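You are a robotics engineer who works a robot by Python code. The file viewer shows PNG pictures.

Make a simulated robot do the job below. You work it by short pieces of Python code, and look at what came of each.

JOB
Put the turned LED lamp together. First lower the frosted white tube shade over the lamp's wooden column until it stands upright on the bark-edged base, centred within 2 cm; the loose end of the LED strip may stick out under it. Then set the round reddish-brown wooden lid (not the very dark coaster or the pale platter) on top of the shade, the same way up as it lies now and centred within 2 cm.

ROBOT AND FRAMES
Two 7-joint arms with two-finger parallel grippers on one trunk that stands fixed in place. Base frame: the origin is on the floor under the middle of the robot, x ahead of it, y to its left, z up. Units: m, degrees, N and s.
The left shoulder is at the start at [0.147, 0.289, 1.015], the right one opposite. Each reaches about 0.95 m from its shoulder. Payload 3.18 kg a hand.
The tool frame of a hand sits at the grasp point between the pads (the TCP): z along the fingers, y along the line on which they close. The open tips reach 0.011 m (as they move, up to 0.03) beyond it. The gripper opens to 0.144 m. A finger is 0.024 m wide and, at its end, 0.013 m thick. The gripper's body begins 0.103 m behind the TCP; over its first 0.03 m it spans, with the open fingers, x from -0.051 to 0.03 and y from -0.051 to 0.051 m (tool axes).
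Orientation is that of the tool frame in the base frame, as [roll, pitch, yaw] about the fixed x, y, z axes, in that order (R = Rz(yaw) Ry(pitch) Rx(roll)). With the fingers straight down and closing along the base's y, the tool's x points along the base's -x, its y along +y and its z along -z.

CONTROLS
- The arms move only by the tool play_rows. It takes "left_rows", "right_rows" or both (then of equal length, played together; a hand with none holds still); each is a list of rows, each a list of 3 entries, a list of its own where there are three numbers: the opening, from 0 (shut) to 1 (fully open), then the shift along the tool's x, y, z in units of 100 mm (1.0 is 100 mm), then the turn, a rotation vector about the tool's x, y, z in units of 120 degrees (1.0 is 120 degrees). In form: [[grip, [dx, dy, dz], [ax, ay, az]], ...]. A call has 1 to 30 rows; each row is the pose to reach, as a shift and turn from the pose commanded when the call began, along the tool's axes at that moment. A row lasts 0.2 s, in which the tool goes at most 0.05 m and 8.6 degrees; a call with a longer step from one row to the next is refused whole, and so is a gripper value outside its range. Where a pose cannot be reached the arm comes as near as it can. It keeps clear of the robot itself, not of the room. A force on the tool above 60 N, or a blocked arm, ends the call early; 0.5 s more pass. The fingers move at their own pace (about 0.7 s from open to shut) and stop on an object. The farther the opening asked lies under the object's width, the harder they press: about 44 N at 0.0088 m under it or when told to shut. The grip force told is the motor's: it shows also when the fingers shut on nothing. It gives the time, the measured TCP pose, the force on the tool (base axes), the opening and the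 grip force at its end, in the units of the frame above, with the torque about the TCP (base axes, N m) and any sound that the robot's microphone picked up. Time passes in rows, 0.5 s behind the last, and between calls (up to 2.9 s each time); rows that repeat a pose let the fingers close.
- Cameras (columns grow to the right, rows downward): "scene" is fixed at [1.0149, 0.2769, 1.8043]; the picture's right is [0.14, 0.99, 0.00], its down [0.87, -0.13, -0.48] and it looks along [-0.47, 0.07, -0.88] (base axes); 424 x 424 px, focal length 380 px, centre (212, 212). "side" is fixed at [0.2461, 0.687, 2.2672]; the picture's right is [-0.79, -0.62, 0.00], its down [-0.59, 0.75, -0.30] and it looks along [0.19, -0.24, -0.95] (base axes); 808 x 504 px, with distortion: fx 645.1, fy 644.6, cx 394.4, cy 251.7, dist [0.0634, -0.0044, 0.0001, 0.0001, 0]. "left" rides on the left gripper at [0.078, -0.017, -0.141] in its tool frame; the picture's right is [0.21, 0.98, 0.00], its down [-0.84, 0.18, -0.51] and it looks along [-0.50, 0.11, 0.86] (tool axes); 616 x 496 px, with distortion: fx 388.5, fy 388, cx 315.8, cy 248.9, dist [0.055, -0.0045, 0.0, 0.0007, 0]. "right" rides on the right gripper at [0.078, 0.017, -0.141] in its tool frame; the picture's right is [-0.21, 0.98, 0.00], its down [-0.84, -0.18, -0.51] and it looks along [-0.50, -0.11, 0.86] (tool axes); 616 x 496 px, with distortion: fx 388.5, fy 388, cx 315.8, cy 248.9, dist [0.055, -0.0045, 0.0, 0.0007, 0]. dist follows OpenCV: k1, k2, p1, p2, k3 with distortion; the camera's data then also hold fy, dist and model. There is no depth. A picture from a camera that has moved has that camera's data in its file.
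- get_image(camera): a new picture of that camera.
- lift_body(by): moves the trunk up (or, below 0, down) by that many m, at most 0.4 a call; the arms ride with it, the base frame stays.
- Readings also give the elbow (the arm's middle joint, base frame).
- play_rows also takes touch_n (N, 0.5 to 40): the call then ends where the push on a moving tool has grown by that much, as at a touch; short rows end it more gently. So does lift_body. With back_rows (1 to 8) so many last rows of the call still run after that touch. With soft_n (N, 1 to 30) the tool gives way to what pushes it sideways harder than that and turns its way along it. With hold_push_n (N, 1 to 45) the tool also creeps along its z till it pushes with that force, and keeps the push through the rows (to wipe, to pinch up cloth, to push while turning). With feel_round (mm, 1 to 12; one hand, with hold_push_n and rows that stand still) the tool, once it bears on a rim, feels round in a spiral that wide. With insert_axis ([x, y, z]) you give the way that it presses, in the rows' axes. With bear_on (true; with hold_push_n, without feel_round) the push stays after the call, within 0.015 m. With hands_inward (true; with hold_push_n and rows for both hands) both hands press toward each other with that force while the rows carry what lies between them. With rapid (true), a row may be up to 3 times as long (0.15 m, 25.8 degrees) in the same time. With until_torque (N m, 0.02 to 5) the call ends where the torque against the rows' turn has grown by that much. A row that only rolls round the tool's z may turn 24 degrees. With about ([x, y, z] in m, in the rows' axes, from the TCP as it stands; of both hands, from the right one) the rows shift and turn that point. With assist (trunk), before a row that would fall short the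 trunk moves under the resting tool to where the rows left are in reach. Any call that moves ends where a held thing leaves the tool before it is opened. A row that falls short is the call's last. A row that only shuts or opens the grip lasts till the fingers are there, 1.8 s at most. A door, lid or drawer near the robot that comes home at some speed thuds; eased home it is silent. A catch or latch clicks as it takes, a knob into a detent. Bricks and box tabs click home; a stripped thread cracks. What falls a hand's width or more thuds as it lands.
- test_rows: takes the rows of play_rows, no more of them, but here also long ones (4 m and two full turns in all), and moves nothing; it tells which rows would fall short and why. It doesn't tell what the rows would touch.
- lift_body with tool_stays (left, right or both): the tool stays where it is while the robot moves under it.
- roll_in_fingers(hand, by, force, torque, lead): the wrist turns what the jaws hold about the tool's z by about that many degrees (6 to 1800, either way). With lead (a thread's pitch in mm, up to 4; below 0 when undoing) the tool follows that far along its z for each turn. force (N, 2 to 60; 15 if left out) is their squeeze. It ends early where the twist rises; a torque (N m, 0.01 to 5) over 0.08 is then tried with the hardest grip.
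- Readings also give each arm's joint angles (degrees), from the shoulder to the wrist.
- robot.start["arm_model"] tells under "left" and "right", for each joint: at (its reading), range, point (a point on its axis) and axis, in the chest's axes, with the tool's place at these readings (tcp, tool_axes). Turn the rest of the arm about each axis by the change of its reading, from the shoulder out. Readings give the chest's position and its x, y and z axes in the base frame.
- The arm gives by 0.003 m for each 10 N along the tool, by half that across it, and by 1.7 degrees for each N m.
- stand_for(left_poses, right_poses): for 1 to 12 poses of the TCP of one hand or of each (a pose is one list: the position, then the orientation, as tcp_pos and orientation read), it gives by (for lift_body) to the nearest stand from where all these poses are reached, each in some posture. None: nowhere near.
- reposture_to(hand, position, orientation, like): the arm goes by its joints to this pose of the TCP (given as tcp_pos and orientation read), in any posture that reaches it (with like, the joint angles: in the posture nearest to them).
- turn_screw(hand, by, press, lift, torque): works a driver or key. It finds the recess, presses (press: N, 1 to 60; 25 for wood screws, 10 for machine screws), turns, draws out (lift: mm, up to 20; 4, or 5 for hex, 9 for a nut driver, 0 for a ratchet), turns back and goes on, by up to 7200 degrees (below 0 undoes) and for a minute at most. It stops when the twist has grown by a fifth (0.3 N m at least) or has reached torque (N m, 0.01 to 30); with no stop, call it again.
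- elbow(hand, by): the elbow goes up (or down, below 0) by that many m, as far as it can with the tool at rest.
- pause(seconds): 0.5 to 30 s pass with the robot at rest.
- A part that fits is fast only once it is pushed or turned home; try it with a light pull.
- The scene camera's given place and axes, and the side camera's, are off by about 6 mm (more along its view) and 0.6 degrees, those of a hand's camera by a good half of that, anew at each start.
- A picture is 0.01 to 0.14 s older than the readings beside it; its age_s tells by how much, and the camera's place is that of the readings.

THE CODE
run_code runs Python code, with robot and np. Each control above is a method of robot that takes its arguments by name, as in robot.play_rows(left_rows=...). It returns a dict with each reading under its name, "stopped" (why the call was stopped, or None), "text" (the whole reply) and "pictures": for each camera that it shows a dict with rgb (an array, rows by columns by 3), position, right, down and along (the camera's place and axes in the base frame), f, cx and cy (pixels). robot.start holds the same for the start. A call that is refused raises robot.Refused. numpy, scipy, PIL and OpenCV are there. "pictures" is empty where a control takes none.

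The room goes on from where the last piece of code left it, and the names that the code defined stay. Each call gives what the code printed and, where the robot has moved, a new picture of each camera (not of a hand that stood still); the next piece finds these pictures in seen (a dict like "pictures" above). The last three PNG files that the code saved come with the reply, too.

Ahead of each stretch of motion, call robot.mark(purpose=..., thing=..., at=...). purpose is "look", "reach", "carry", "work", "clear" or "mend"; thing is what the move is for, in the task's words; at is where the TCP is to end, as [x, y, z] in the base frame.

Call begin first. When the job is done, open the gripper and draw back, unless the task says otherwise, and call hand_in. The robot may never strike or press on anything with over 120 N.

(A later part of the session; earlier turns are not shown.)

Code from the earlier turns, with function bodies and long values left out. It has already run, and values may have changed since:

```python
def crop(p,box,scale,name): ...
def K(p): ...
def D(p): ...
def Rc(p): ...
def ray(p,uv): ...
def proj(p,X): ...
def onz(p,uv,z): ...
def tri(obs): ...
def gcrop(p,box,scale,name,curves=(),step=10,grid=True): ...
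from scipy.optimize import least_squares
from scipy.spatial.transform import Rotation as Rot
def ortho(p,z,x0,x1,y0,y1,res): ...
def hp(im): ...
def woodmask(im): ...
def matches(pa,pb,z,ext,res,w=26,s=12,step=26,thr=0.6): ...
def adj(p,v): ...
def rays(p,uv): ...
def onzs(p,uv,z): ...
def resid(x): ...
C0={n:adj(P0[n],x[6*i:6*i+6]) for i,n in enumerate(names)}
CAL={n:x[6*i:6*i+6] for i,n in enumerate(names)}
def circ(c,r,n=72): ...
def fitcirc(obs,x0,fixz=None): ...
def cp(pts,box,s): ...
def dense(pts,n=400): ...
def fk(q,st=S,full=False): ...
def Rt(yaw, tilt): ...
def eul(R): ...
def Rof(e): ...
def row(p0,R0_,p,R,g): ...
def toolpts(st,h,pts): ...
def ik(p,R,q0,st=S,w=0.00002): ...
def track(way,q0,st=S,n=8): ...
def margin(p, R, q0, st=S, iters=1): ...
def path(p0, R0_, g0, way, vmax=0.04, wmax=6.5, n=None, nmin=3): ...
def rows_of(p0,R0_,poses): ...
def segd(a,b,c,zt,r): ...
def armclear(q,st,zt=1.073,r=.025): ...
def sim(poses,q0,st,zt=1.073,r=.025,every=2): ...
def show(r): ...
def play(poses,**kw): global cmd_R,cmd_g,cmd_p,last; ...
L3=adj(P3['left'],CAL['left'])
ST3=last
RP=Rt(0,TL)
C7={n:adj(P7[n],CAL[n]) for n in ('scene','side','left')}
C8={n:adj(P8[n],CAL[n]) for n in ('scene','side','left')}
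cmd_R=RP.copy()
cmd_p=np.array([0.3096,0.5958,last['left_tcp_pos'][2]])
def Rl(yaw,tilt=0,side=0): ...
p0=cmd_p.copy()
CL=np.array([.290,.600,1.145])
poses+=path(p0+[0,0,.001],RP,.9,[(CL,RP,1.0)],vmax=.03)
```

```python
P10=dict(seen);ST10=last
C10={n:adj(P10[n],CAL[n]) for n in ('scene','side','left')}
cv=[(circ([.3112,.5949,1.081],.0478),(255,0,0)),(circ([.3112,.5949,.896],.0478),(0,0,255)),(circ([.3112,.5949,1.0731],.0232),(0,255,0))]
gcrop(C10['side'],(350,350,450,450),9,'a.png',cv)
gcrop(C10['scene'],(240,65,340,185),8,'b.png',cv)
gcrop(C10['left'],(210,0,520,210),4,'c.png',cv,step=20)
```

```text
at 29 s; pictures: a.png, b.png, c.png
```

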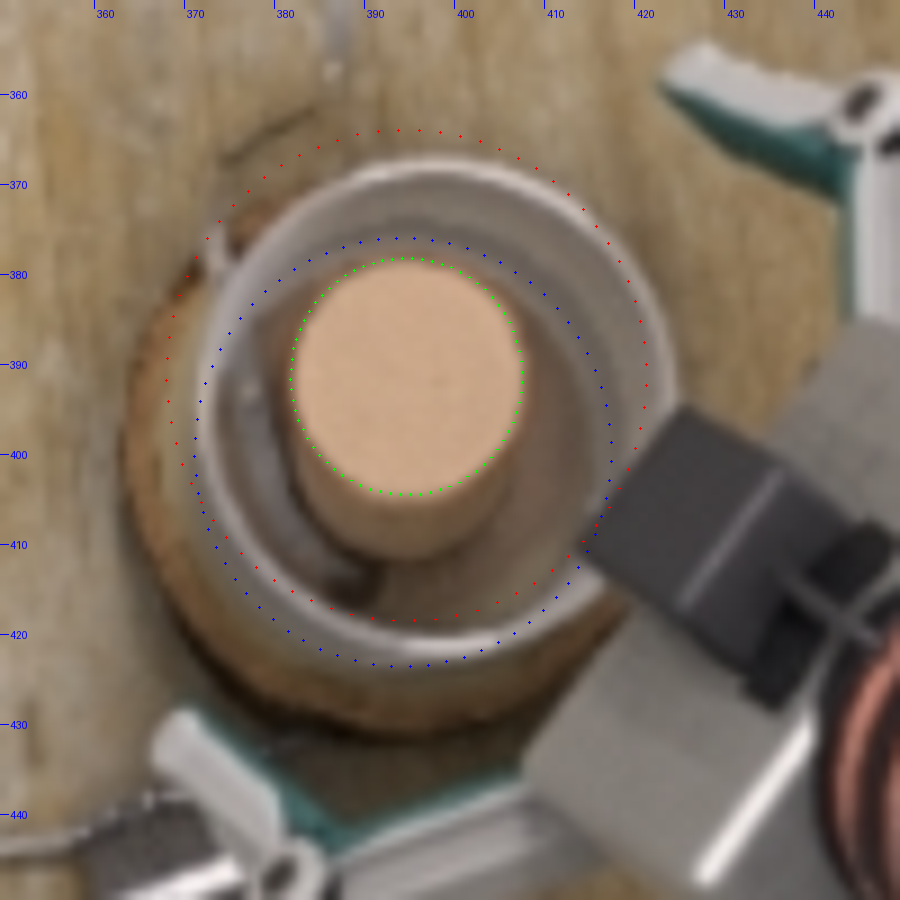

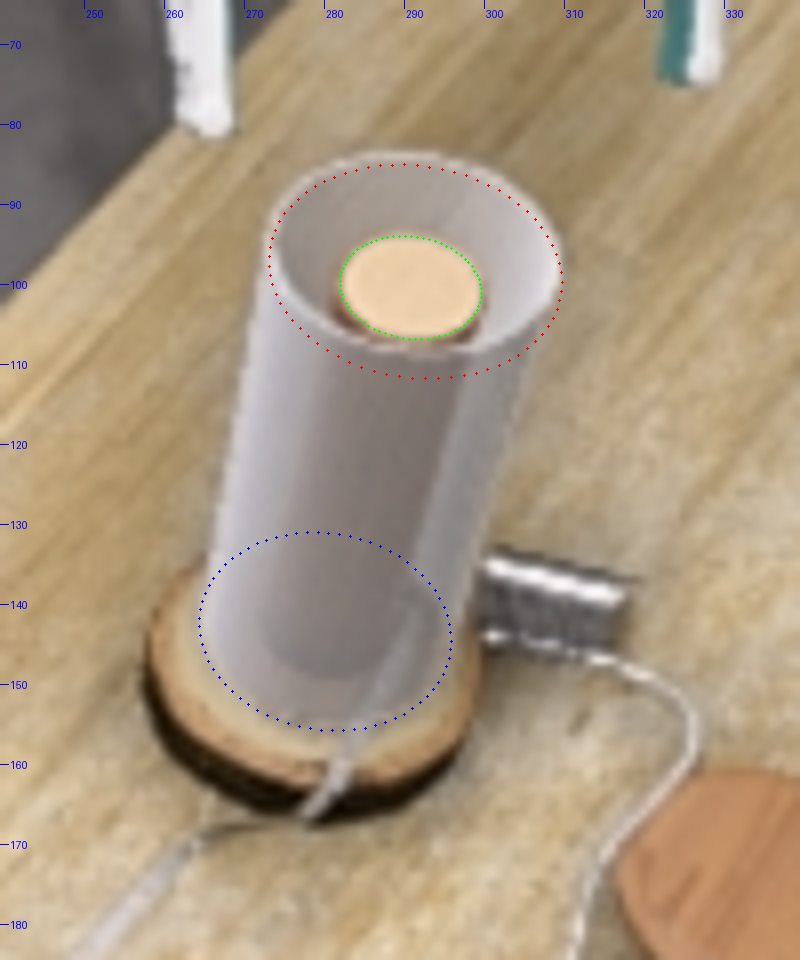

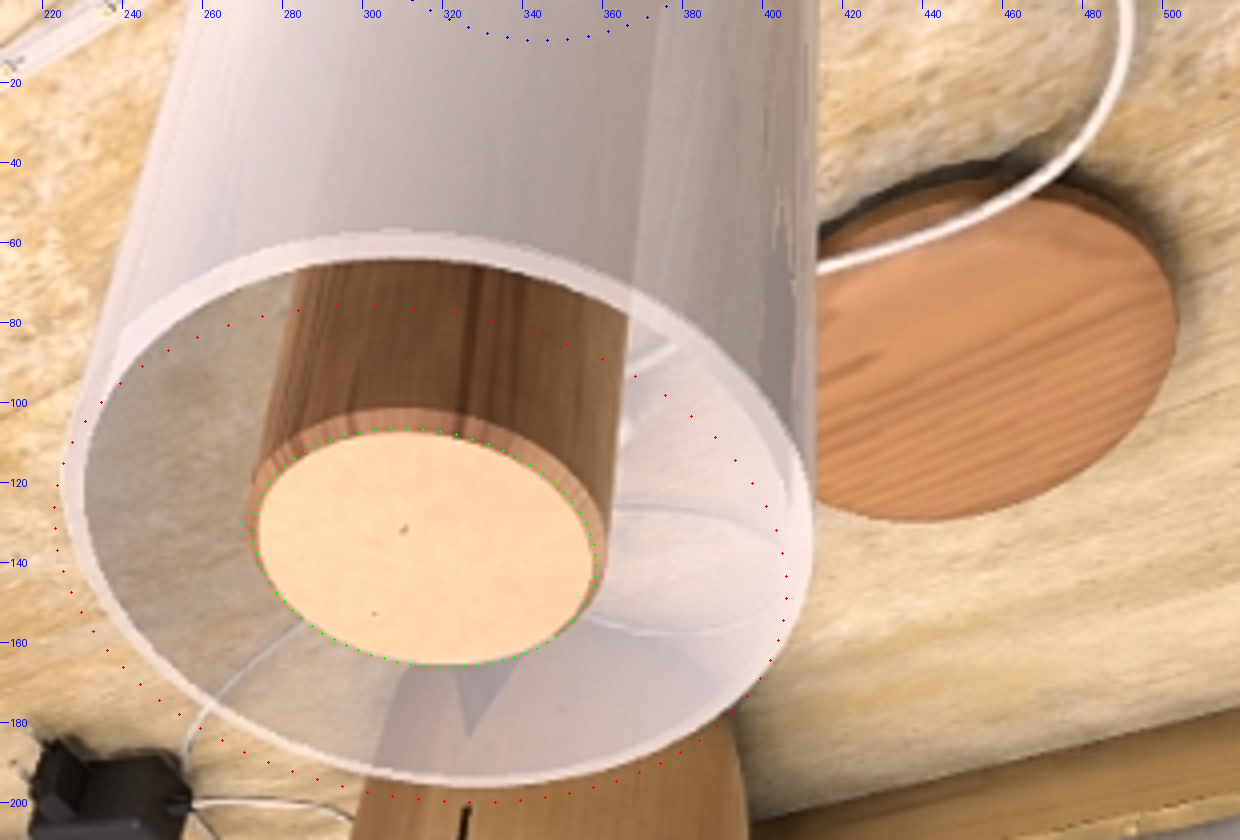

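```python
def circ3(c,r,nx,ny,n=360):
    nrm=np.array([nx,ny,1.]);nrm/=np.linalg.norm(nrm);a=np.cross([0,1,0],nrm);a/=np.linalg.norm(a);b=np.cross(nrm,a)
    t=np.linspace(0,2*np.pi,n,endpoint=False)[:,None];return np.array(c)+r*(np.cos(t)*a+np.sin(t)*b)
def fit3(obs,x0,r=None):
    def f(x):
        nrm=np.array([x[3],x[4],1.]);nrm/=np.linalg.norm(nrm);res=[]
        for p,uv in obs:
            o,d=rays(p,uv);t=((x[:3]-o)@nrm)/(d@nrm);W=o+d*t[:,None]
            res+=list((np.linalg.norm(W-x[:3],axis=1)-(x[5] if r is None else r))/t*p['f'])
        return np.array(res+[1e-3*(x[5]-x0[5])])
    s=least_squares(f,x0,x_scale=0.01);return np.round(s.x,4),round(float(np.sqrt((s.fun**2).mean())),2)
ob=[(C10['left'],cp([(390,229),(62,480),(465,787),(814,520),(125,330),(250,252),(560,257),(700,335),(785,430),(130,640),(280,748),(650,752),(770,655)],(210,0),4)),
    (C10['side'],cp([(438,156),(195,410),(440,661),(677,390),(265,230),(605,225),(265,585),(590,602)],(350,350),9)),
    (C10['scene'],cp([(405,149),(268,240),(425,352),(564,265),(300,180),(520,188),(320,320),(525,325)],(240,65),8))]
f3=fit3(ob,[.303,.596,1.081,0,0,.0478]);print(f3)
print('col top now',fitcirc([(C10['left'],cp([(405,431),(257,530),(455,664),(596,570),(300,462),(540,478),(310,618),(560,633)],(210,0),4)),(C10['side'],cp([(408,260),(292,378),(525,378),(408,496)],(350,350),9)),(C10['scene'],cp([(410,234),(341,285),(484,290),(413,339)],(240,65),8))],[.311,.595,1.073,.023]))
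```

```text
(array([ 3.0270e-01,  5.9550e-01,  1.0812e+00, -4.8400e-02,  7.0000e-04,
        4.7200e-02]), 0.59)
col top now (array([0.3109, 0.5952, 1.0733, 0.023 ]), 0.00048)
at 29 s; pictures: none, as the robot has not moved
```

```python
YL=-120;RL=Rt(YL,0)
Rm=lambda f,t: Rot.from_euler('y',-t,degrees=True).as_matrix()@Rt(YL*f,0)
LOOK=np.array([.4335,.7365,.975])
way=[([.335,.635,1.165],Rm(.28,25),1),([.415,.72,1.125],Rm(.8,7),1),(LOOK,RL,1)]
poses=path(cmd_p,cmd_R,1.0,way,wmax=7.8)
t=robot.test_rows(left_rows=rows_of(cmd_p,cmd_R,poses))['text'];print(len(poses),t)
q=sim(poses,last['left_joint angles'],last,zt=1.083,r=.055,every=4)
tips=[[x,y,.012] for x in(-.012,.012) for y in(-.087,-.072,.072,.087)]
print(min(np.hypot(max(np.hypot(*(w[:2]-[.303,.5955]))-.05,0),max(w[2]-1.084,0)) for p,R,g in poses for w in p+np.array(tips)@R.T))
if 'every row' in t:
    robot.mark(purpose='reach',thing='round reddish-brown wooden lid',at=[.4335,.7365,.885])
    r=play(poses)
```

```text
20 every row is in reach
0 [0.292 0.601 1.146] [ 110.  124.  -21.  108. -110.  139.  129.] 0.0 elb [-0.04  0.6   1.07] clr 0.248
4 [0.326 0.628 1.164] [  88.  126.  -14.   97. -107.  137.   99.] 0.0 elb [-0.02  0.59  1.14] clr 0.245
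8 [0.366 0.667 1.16 ] [  69.  128.  -11.   85. -105.  134.   63.] 0.0 elb [0.03 0.58 1.2 ] clr 0.231
12 [0.404 0.708 1.138] [  50.  130.  -10.   73. -102.  132.   26.] 0.0 elb [0.09 0.57 1.24] clr 0.209
16 [0.428 0.732 1.042] [  46.  123.  -14.   76. -103.  125.    5.] 0.0 elb [0.12 0.6  1.2 ] clr 0.173
19 [0.434 0.736 0.975] [  48.  118.  -18.   81. -105.  119.    3.] 0.0 elb [0.12 0.62 1.17] clr 0.131
0.03705067453425987
time: 33.4
left_tcp_pos: [0.4329, 0.7374, 0.9737]
left_orientation: [180.0, -0.1, 60.0]
left_wrist_force: [0.1, -0.7, 0.1]
left_torque: [-0.01, -0.01, -0.01]
left_gripper_width: 0.1426
left_grasp_force: 0.0
left_joint angles: [48.6, 117.3, -18.7, 81.5, -105.8, 119.4, 3.2]
left_elbow: [0.1211, 0.6183, 1.1678]
right_tcp_pos: [0.4191, 0.011, 1.2046]
right_orientation: [179.9, 0.0, -180.0]
right_wrist_force: [-0.4, 0.8, -0.8]
right_torque: [-0.01, 0.02, 0.01]
right_gripper_width: 0.1439
right_grasp_force: 0.1
right_joint angles: [170.2, 4.7, -79.7, 73.6, -100.7, 148.1, -155.6]
right_elbow: [0.3705, -0.2906, 1.3025]
left joints allow a turn about the tool's z of: [170.0, -190.0]
trunk travel left (down, up): [-0.102, 0.268]
chest position: [0.1295, 0.0004, 1.0223]
chest axes: [[0.8783, 0.0, -0.4782], [0.0, 1.0, 0.0], [0.4782, 0.0, 0.8783]]
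at 33 s; pictures: scene, left, side
```

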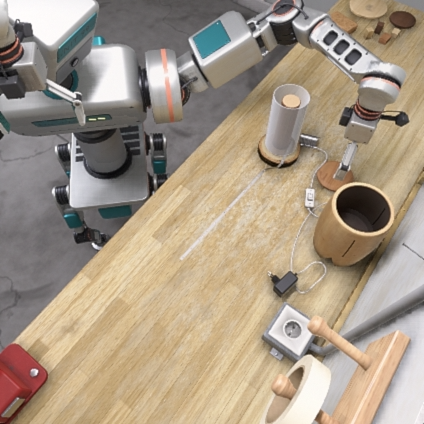

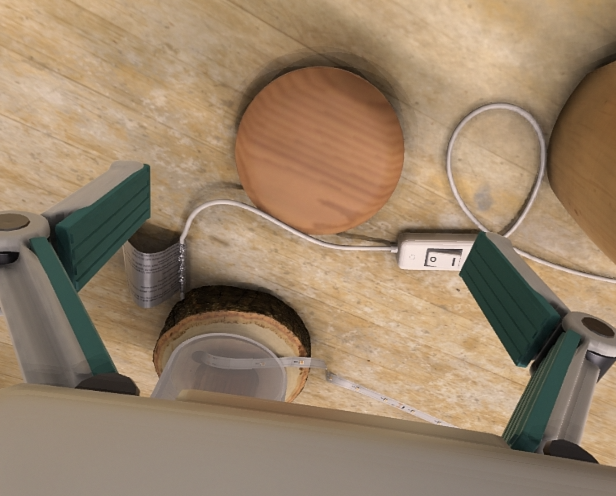

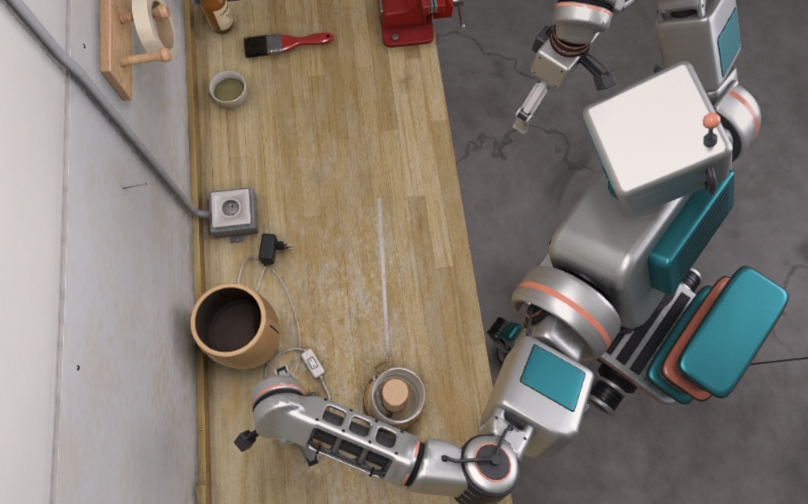

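```python
P11=dict(seen);ST11=last
C11={n:adj(P11[n],CAL[n]) for n in ('scene','side','left')}
L11=C11['left']
cv=[(circ([.4335,.7365,.8704],.0543),(0,255,255))]
gcrop(L11,(200,35,440,275),4.5,'a.png',cv)
gcrop(L11,(135,270,345,410),5.5,'b.png',[(circ([.310,.596,.896],.0475),(0,0,255))])
gcrop(C8['left'],(425,80,545,200),8,'c.png',cv)
```

```text
at 33 s; pictures: a.png, b.png, c.png
```

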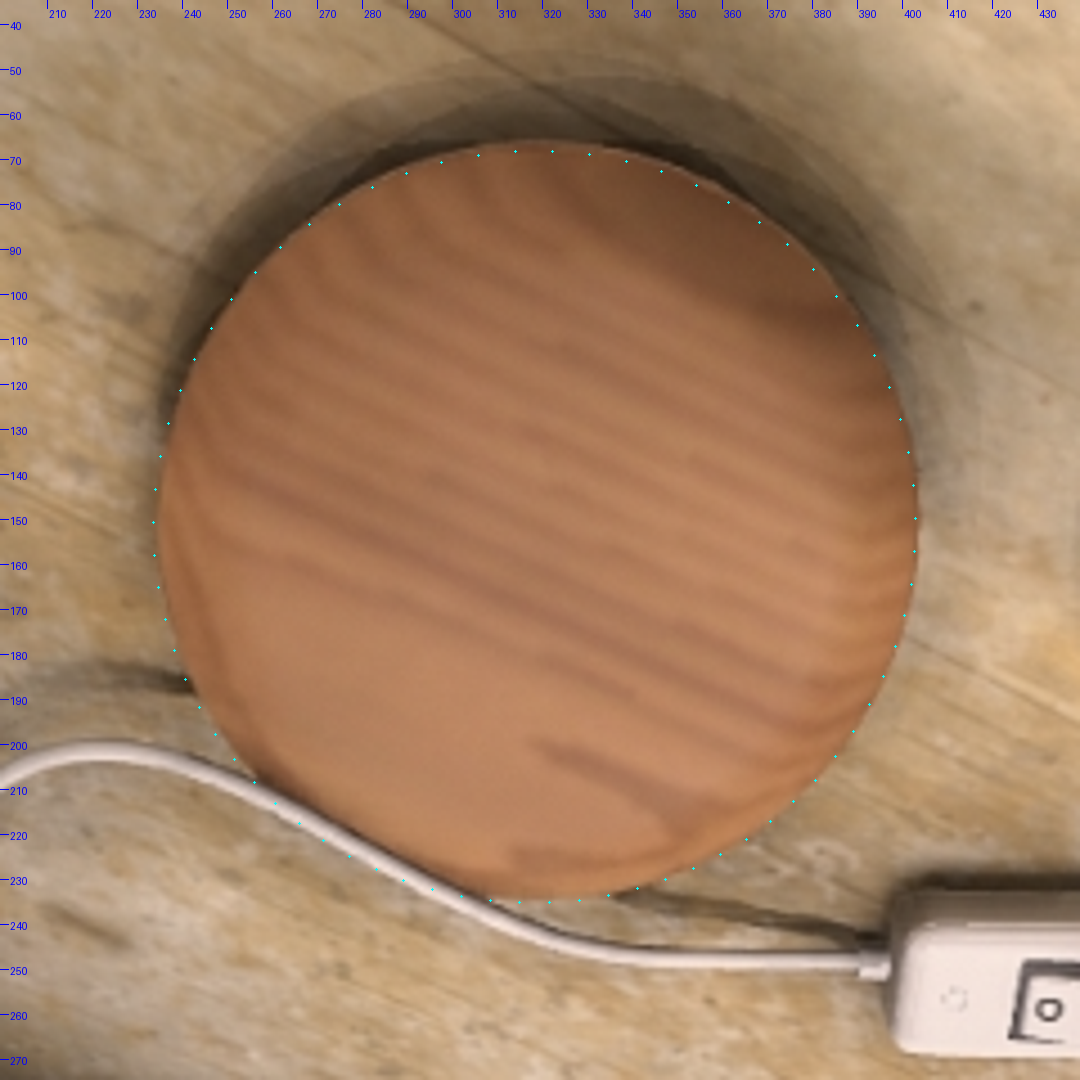

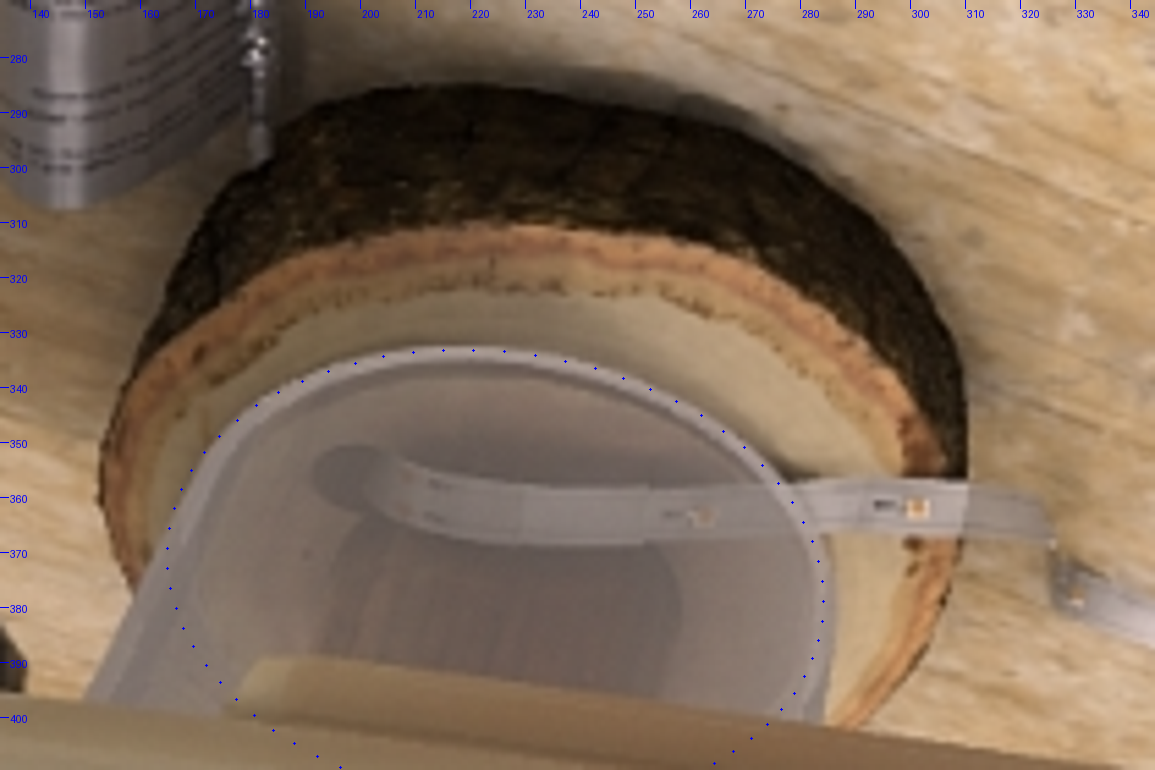

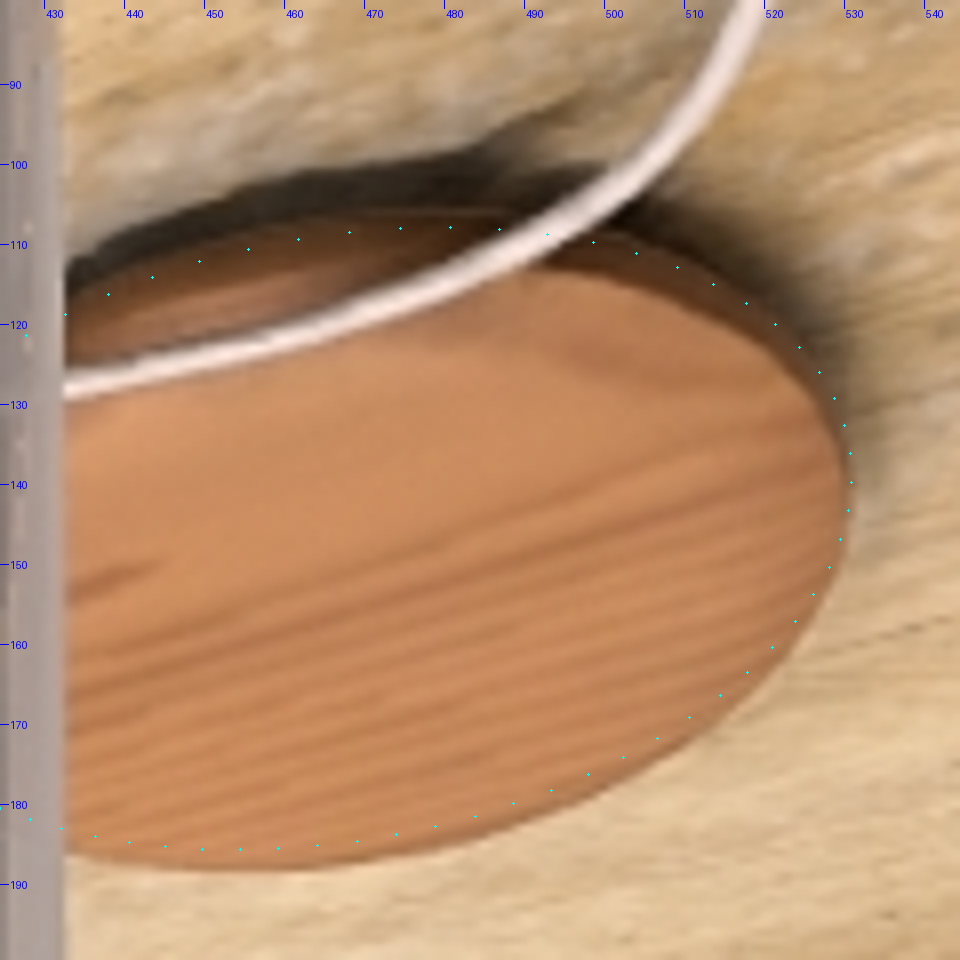

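```python
# bench height from hand-camera pairs
e2=(0.30,0.62,0.55,0.92);r2=0.0007
for nm,pa,pb in(('11-8',L11,C8['left']),('11-10',L11,C10['left']),('11-0',L11,C0['left']),('11-7',L11,C7['left'])):
    m=matches(pa,pb,0.858,e2,r2,w=26,s=14,step=16,thr=0.55)
    if m:
        X=[tri([(pa,a),(pb,b)]) for a,b,_,_ in m];z=np.array([x[0][2] for x in X])
        print(nm,len(m),np.round(np.percentile(z,[25,50,75]),4),np.round(np.median([x[1][0] for x in X]),4))
o11=(L11,cp([(540,139),(157,520),(918,520),(540,901),(265,255),(805,245),(810,785),(195,690),(400,160),(690,170),(890,380),(690,868)],(200,35),4.5))
o8far=(C8['left'],cp([(250,871),(500,828),(700,730),(820,595),(66,852)],(425,80),8))
o8near=(C8['left'],cp([(430,207),(250,222),(66,300),(640,240),(770,315)],(425,80),8))
o10far=(C10['left'],cp([(925,521),(1060,485),(1150,405),(820,498)],(210,0),4))
print('far edge',fitcirc([o11,o8far,o10far],[.4335,.7365,.872,.054]))
print('near edge',fitcirc([o11,o8near],[.4335,.7365,.872,.054]))
# pad tip corners in the tool frame
def padz(p,st,uv,y):
    o,d=ray(p,uv);R=Rof(st['left_orientation']);o=R.T@(o-np.array(st['left_tcp_pos']));d=R.T@d
    return o,d
def padfit(p,st,uvs):
    # uvs: (-y,+x),(-y,-x),(+y,+x),(+y,-x)
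    out=[]
    for uv,xs in zip(uvs,(.012,-.012,.012,-.012)):
        o,d=padz(p,st,uv,0);out.append(o+d*(xs-o[0])/d[0])
    return np.round(out,4)
gcrop(L11,(100,150,180,240),9,'a.png');gcrop(L11,(445,220,525,310),9,'b.png')
print(padfit(L3,ST3,cp([(337,68),(333,195),(852,175),(810,285)],(90,140),2.6)))
```

```text
11-8 8 [0.8581 0.8582 0.8583] 0.0002
11-10 9 [0.8576 0.8576 0.8576] 0.001
11-0 86 [0.8568 0.8568 0.8569] 0.0001
11-7 8 [0.8568 0.8568 0.8571] 0.0011
far edge (array([0.4346, 0.7374, 0.8723, 0.0539]), 0.00085)
near edge (array([0.434 , 0.7366, 0.8681, 0.055 ]), 0.0005)
[[ 0.012  -0.0482  0.0289]
 [-0.012  -0.0464  0.0271]
 [ 0.012   0.0474  0.0283]
 [-0.012   0.0472  0.0277]]
at 33 s; pictures: a.png, b.png
```

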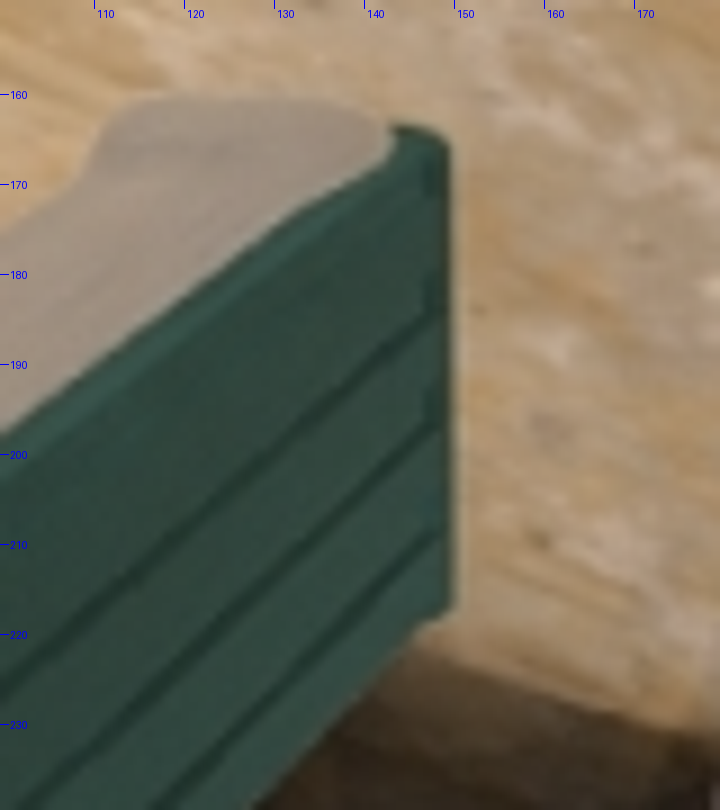

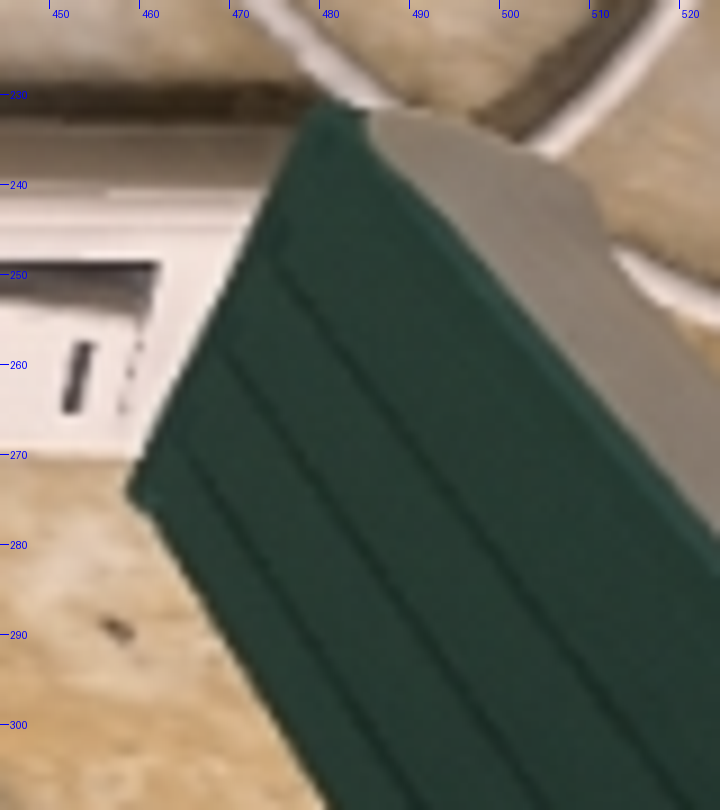

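```python
uo=cp([(449,142),(454,607)],(100,150),9)+cp([(320,102),(124,492)],(445,220),9)
u3=cp([(337,68),(333,195),(852,175),(810,285)],(90,140),2.6)
print(padfit(L11,ST11,uo))
def tipz(p,st,uvs):
    w=st['left_gripper_width'];out=[]
    for i in(0,1):
        (o,d1),(o,d2)=padz(p,st,uvs[i],0),padz(p,st,uvs[i+2],0)
        h=w/(d2[1]/d2[2]-d1[1]/d1[2]);out.append((round(o[2]+h,4),round(o[0]+h*d1[0]/d1[2],4),round(o[1]+h*(d1[1]/d1[2]+d2[1]/d2[2])/2,4)))
    return out
print(tipz(L11,ST11,uo),tipz(L3,ST3,u3))
GL=np.array([.4342,.7370,.8825])
poses=path(cmd_p,cmd_R,1,[(GL,RL,.88)],vmax=.025)
q=sim(poses,last['left_joint angles'],last,zt=1.083,r=.048,every=1)
COL=np.array([.3027,.5955]);print(armclear(q,last,1.081,.048),armclear(last['left_joint angles'],last,1.081,.048))
print(robot.test_rows(left_rows=rows_of(cmd_p,cmd_R,poses))['text'])
J=fk(last['left_joint angles'],last,True)[2]
fa=(J[4]-J[5])/np.linalg.norm(J[4]-J[5]);lat=np.cross(fa,[0,0,1]);lat/=np.linalg.norm(lat)
gcrop(C11['side'],(230,350,560,504),3.6,'a.png',[(np.array([J[5]+fa*t+lat*s for t in np.arange(0,.34,.02) for s in(-.04,0,.04)]),(255,0,0))],step=20)
```

```text
[[ 0.012  -0.0719  0.0107]
 [-0.012  -0.0721  0.0115]
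 [ 0.012   0.0713  0.0117]
 [-0.012   0.0713  0.0119]]
[(np.float64(0.0106), np.float64(0.012), np.float64(-0.0006)), (np.float64(0.0109), np.float64(-0.0117), np.float64(-0.0006))] [(np.float64(0.0214), np.float64(0.0148), np.float64(-0.001)), (np.float64(0.0237), np.float64(-0.0102), np.float64(-0.0001))]
0 [0.434 0.737 0.971] [  48.  117.  -19.   82. -106.  119.    4.] 0.0 elb [0.12 0.62 1.17] clr 0.131
1 [0.434 0.737 0.958] [  50.  116.  -20.   83. -106.  118.    5.] 0.0 elb [0.12 0.62 1.16] clr 0.123
2 [0.434 0.737 0.939] [  52.  114.  -23.   85. -107.  116.    7.] 0.0 elb [0.12 0.63 1.15] clr 0.111
3 [0.434 0.737 0.918] [  55.  113.  -26.   86. -107.  114.    9.] 0.0 elb [0.12 0.63 1.14] clr 0.099
4 [0.434 0.737 0.899] [  57.  112.  -30.   87. -107.  111.   11.] 0.0 elb [0.11 0.63 1.13] clr 0.089
5 [0.434 0.737 0.887] [  58.  111.  -32.   88. -107.  110.   12.] 0.0 elb [0.11 0.63 1.13] clr 0.083
6 [0.434 0.737 0.882] [  59.  111.  -32.   88. -107.  109.   12.] 0.0 elb [0.11 0.63 1.13] clr 0.082
0.08128815567912895 0.13285127060346885
every row is in reach
at 33 s; pictures: scene, side, a.png
```

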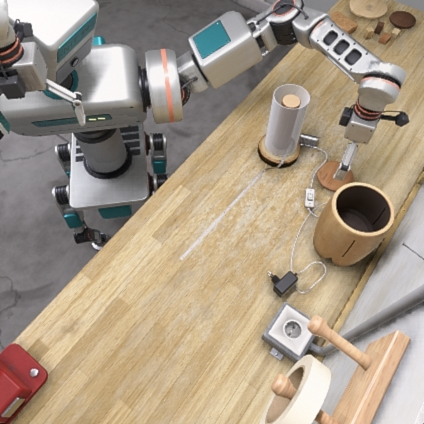

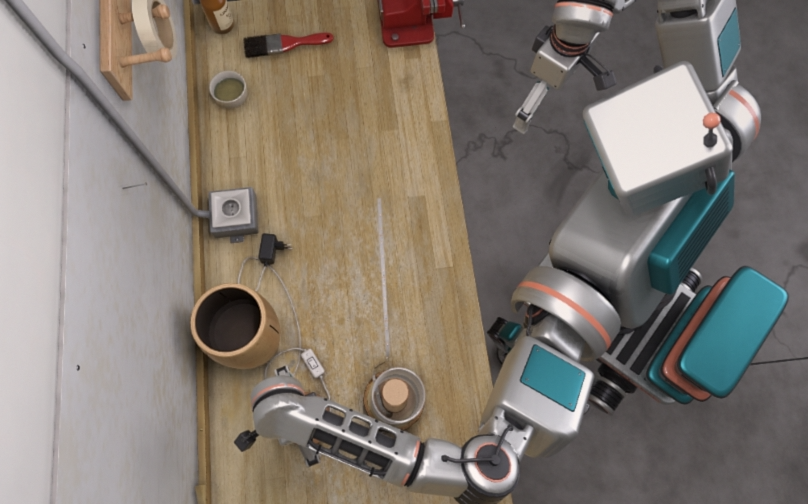

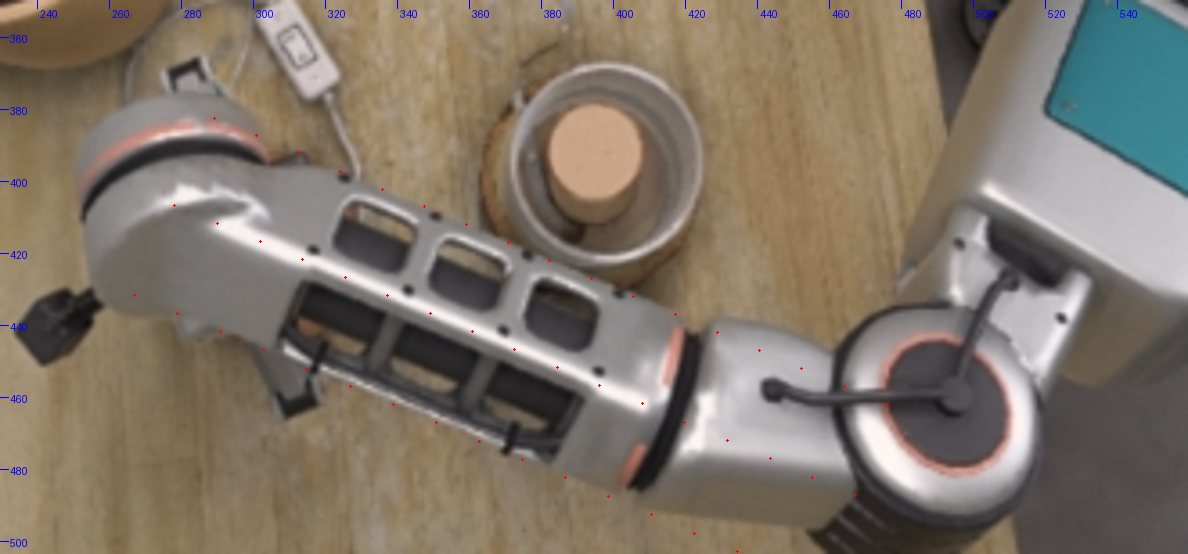

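```python
GLg=0.665
GL=np.array([.4345,.7366,.8830])
poses=path(cmd_p,cmd_R,1,[(GL,RL,.88)],vmax=.025)
poses+=[(GL,RL,.79),(GL,RL,GLg),(GL,RL,GLg),(GL,RL,GLg)]
robot.mark(purpose='reach',thing='round reddish-brown wooden lid',at=[float(v) for v in GL])
r=play(poses)
```

```text
time: 36.4
left_tcp_pos: [0.4338, 0.7371, 0.883]
left_orientation: [180.0, 0.0, 60.0]
left_wrist_force: [-0.4, 0.6, 2.2]
left_mean force: [-0.6, 0.38, 1.96]
left_torque: [0.05, 0.01, 0.0]
left_gripper_width: 0.107
left_grasp_force: 44.3
left_joint angles: [58.3, 111.4, -32.6, 88.5, -106.5, 108.7, 12.4]
left_elbow: [0.1129, 0.6353, 1.1293]
right_tcp_pos: [0.4191, 0.0109, 1.2044]
right_orientation: [179.9, -0.1, -180.0]
right_wrist_force: [0.8, 0.3, -0.2]
right_mean force: [-0.17, -0.03, -0.04]
right_torque: [-0.01, 0.03, 0.01]
right_gripper_width: 0.1439
right_grasp_force: 0.0
right_joint angles: [170.2, 4.7, -79.7, 73.6, -100.7, 148.1, -155.6]
right_elbow: [0.3705, -0.2906, 1.3025]
left joints allow a turn about the tool's z of: [180.0, -170.0]
trunk travel left (down, up): [-0.102, 0.268]
chest position: [0.1294, 0.0002, 1.0223]
chest axes: [[0.8783, 0.0001, -0.4782], [0.0, 1.0, 0.0002], [0.4782, -0.0002, 0.8783]]
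at 36 s; pictures: scene, left, side
```

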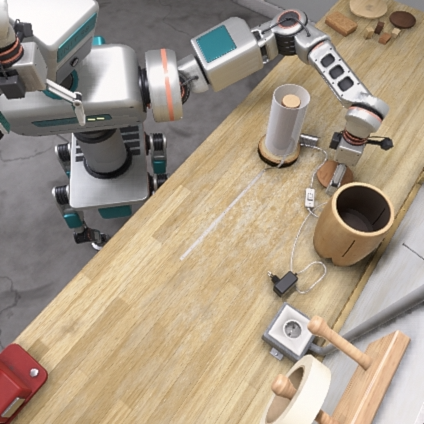

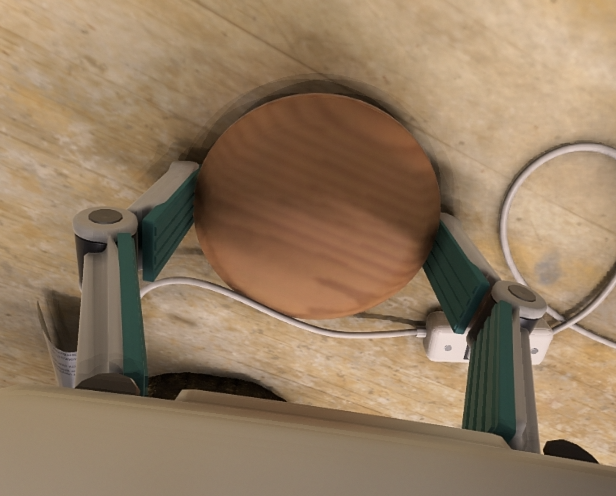

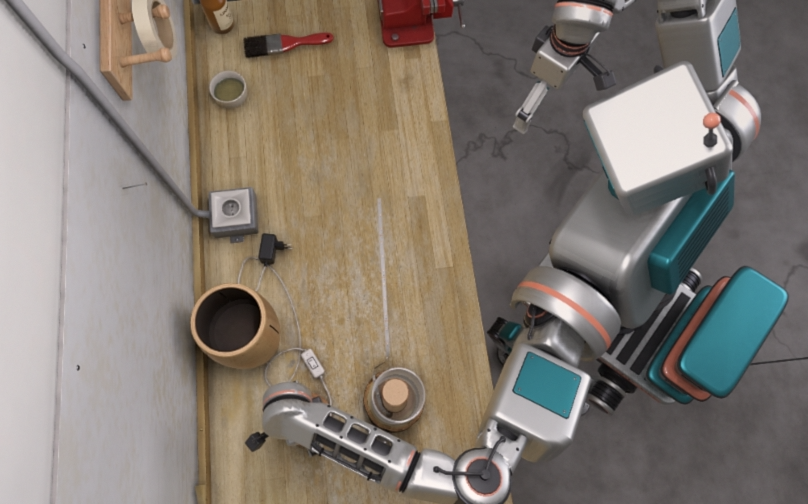

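```python
P12=dict(seen);ST12=last
u=np.array([.64,.77,0]);p0=cmd_p.copy()
poses=[(p0+u*a+[0,0,h],RL,GLg) for a,h in((.002,.0015),(.007,.0025),(.013,.004),(.016,.012),(.016,.03),(.014,.052),(.012,.066),(.012,.07),(.012,.07),(.012,.07))]
robot.mark(purpose='carry',thing='round reddish-brown wooden lid',at=[float(v) for v in poses[-1][0]])
r=play(poses)
```

```text
time: 38.6
left_tcp_pos: [0.4418, 0.7462, 0.9535]
left_orientation: [179.9, 0.0, 60.0]
left_wrist_force: [0.0, 0.5, -0.2]
left_mean force: [0.11, 0.2, -1.0]
left_torque: [0.02, -0.01, 0.0]
left_gripper_width: 0.107
left_grasp_force: 43.9
left_joint angles: [47.1, 114.5, -18.3, 80.2, -107.1, 117.8, 3.8]
left_elbow: [0.1292, 0.625, 1.1572]
right_tcp_pos: [0.4191, 0.0111, 1.2045]
right_orientation: [179.9, 0.0, -180.0]
right_wrist_force: [-0.4, 0.3, 0.3]
right_mean force: [-0.08, -0.08, -0.09]
right_torque: [-0.07, 0.02, -0.01]
right_gripper_width: 0.1439
right_grasp_force: 0.0
right_joint angles: [169.3, 4.6, -78.6, 73.7, -102.4, 149.2, -155.9]
right_elbow: [0.375, -0.2897, 1.2999]
left joints allow a turn about the tool's z of: [170.0, -190.0]
trunk travel left (down, up): [-0.102, 0.268]
chest position: [0.1302, -0.0005, 1.0223]
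chest axes: [[0.8795, 0.0, -0.4759], [0.0, 1.0, 0.0], [0.4759, 0.0, 0.8795]]
at 39 s; pictures: scene, left, side
```

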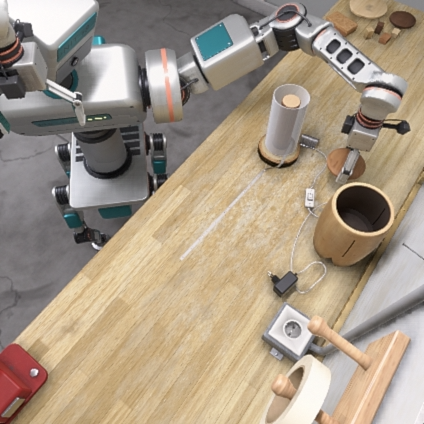

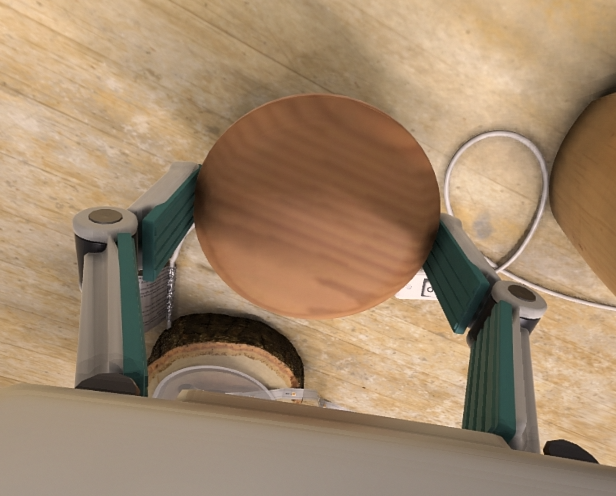

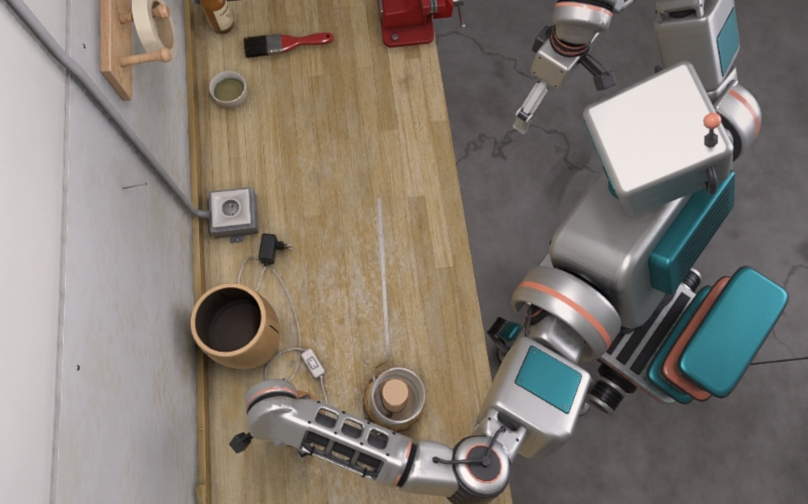

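```python
P13=dict(seen);ST13=last
C13={n:adj(P13[n],CAL[n]) for n in ('scene','side','left')}
tp=np.array(last['left_tcp_pos'])
cv=[(circ(tp+[0,0,-.0125],.054),(0,255,255))]
gcrop(C13['left'],(185,80,455,330),4,'a.png',cv,step=20)
gcrop(C13['scene'],(255,70,385,195),8,'b.png',cv+[(circ3([.3027,.5955,1.0812],.0474,-.045,0,72),(255,0,0))])
gcrop(C13['side'],(350,350,450,450),9,'c.png',[(circ3([.3027,.5955,1.0812],.0474,-.045,0,72),(255,0,0))])
```

```text
at 39 s; pictures: a.png, b.png, c.png
```

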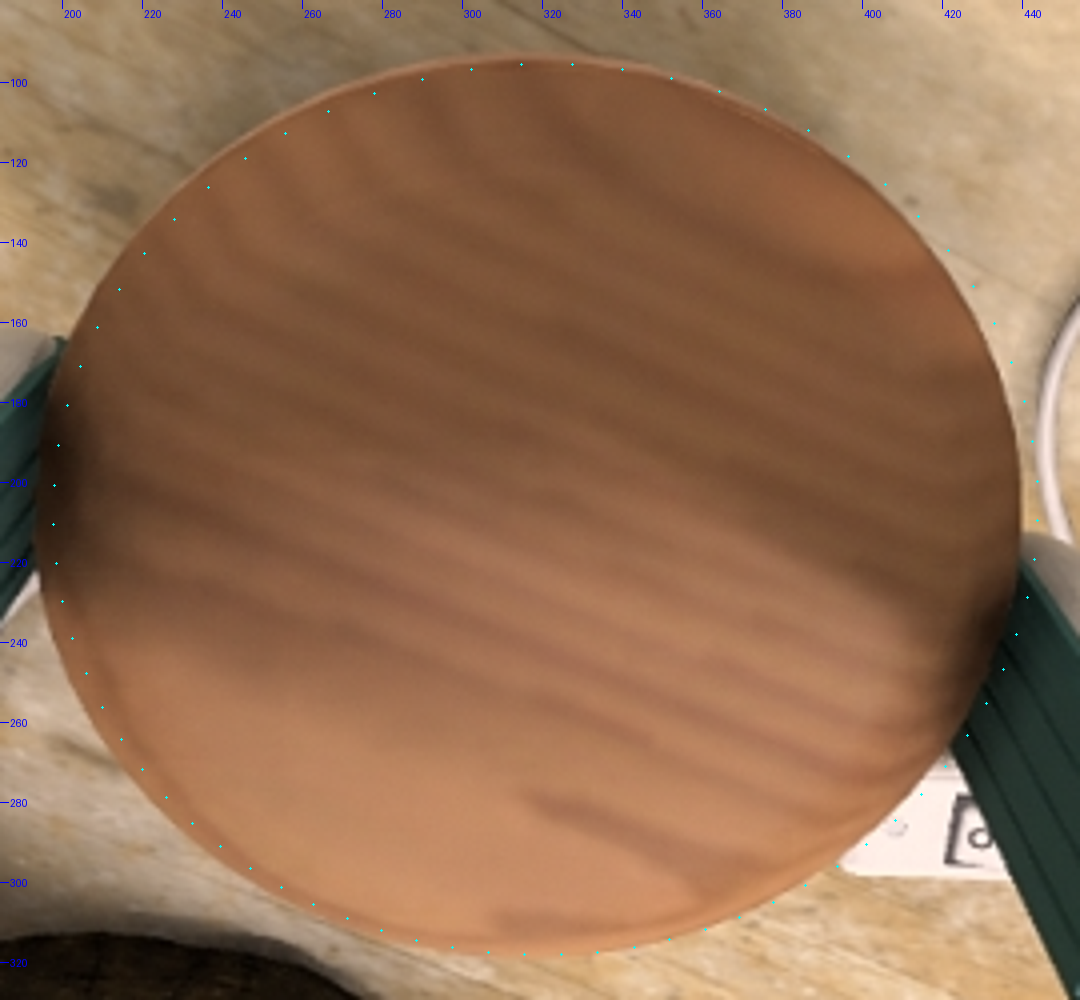

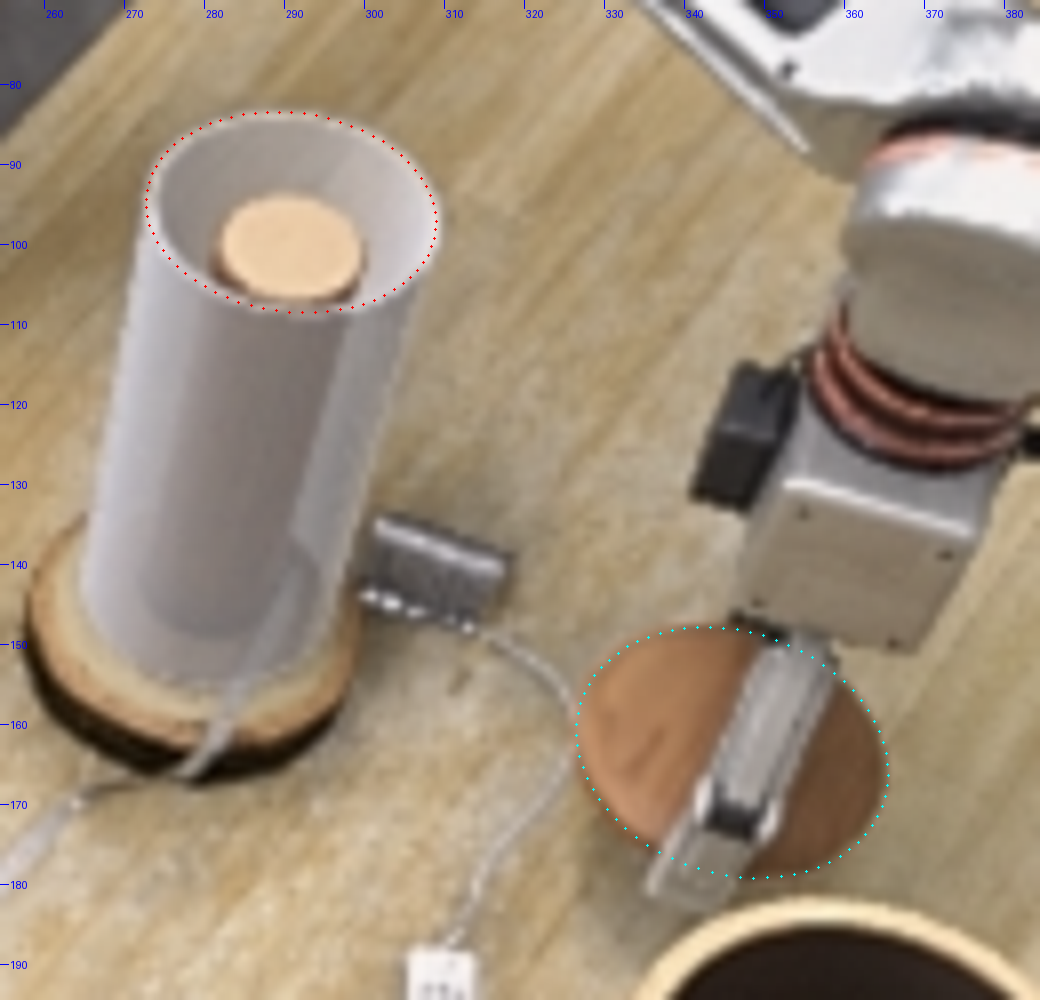

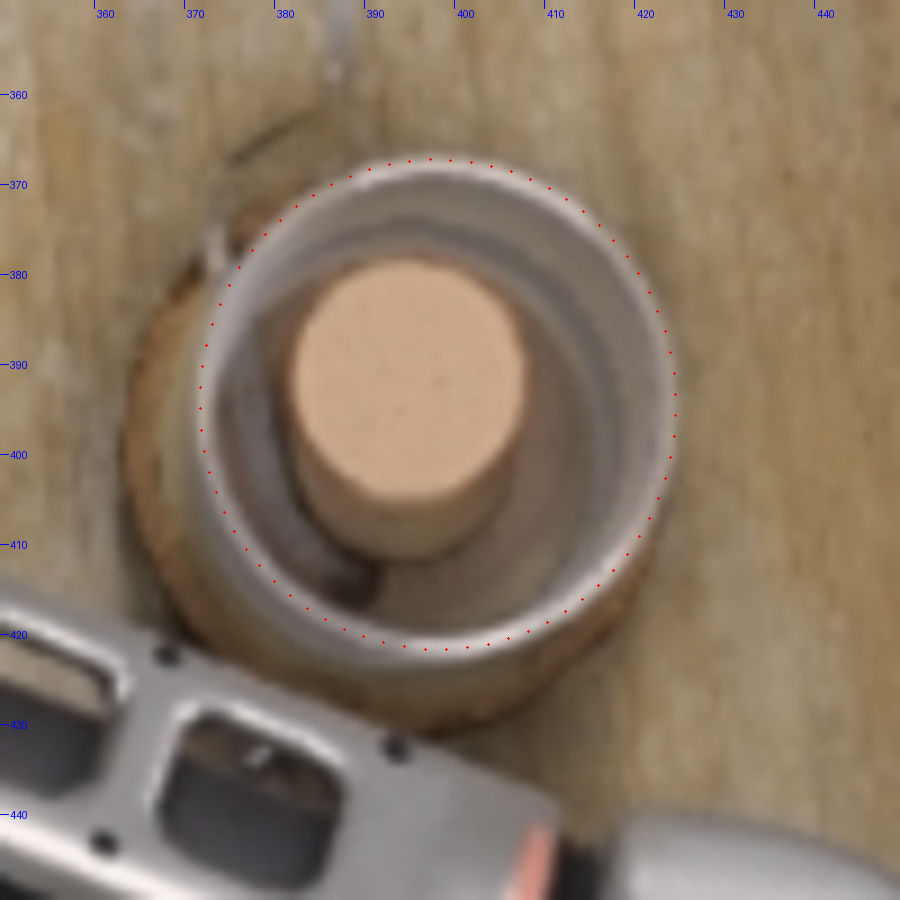

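```python
RF=Rot.from_euler('y',-2.4,degrees=True).as_matrix()@RL
way=[([.432,.735,1.075],RL,GLg),([.368,.683,1.14],RF,GLg)]
poses=path(cmd_p,cmd_R,GLg,way,vmax=.034)
print([np.round(p[0],3) for p in poses])
print(min(np.hypot(max(np.hypot(*(p[:2]-COL))-.048-.055,0),max(p[2]-.026-1.084,0)) for p,R,g in poses))
t=robot.test_rows(left_rows=rows_of(cmd_p,cmd_R,poses))['text'];print(t)
if 'every row' in t:
    robot.mark(purpose='carry',thing='round reddish-brown wooden lid',at=[.3027,.5955,1.10])
    r=play(poses)
```

```text
[array([0.442, 0.746, 0.959]), array([0.442, 0.745, 0.978]), array([0.44 , 0.744, 1.007]), array([0.438, 0.741, 1.038]), array([0.433, 0.736, 1.068]), array([0.423, 0.727, 1.095]), array([0.405, 0.713, 1.115]), array([0.385, 0.697, 1.13 ]), array([0.372, 0.687, 1.138]), array([0.368, 0.683, 1.14 ])]
0.02998860261227692
every row is in reach
time: 41.0
left_tcp_pos: [0.368, 0.6828, 1.1381]
left_orientation: [178.1, -1.4, 60.0]
left_wrist_force: [1.2, 0.2, -0.8]
left_torque: [0.01, -0.02, 0.01]
left_gripper_width: 0.107
left_grasp_force: 44.0
left_joint angles: [51.5, 135.3, -15.5, 78.0, -101.9, 137.1, -12.3]
left_elbow: [0.0784, 0.5502, 1.2587]
right_tcp_pos: [0.4192, 0.011, 1.2044]
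right_orientation: [179.9, -0.1, -180.0]
right_wrist_force: [-0.7, 0.0, 0.6]
right_torque: [-0.03, -0.02, 0.0]
right_gripper_width: 0.1439
right_grasp_force: 0.0
right_joint angles: [169.2, 4.6, -78.6, 73.7, -102.4, 149.2, -155.9]
right_elbow: [0.374, -0.2866, 1.3003]
left joints allow a turn about the tool's z of: [160.0, -200.0]
trunk travel left (down, up): [-0.102, 0.268]
chest position: [0.1301, -0.0006, 1.0224]
chest axes: [[0.8796, 0.0001, -0.4758], [0.0, 1.0, 0.0001], [0.4758, -0.0001, 0.8796]]
at 41 s; pictures: scene, left, side
```

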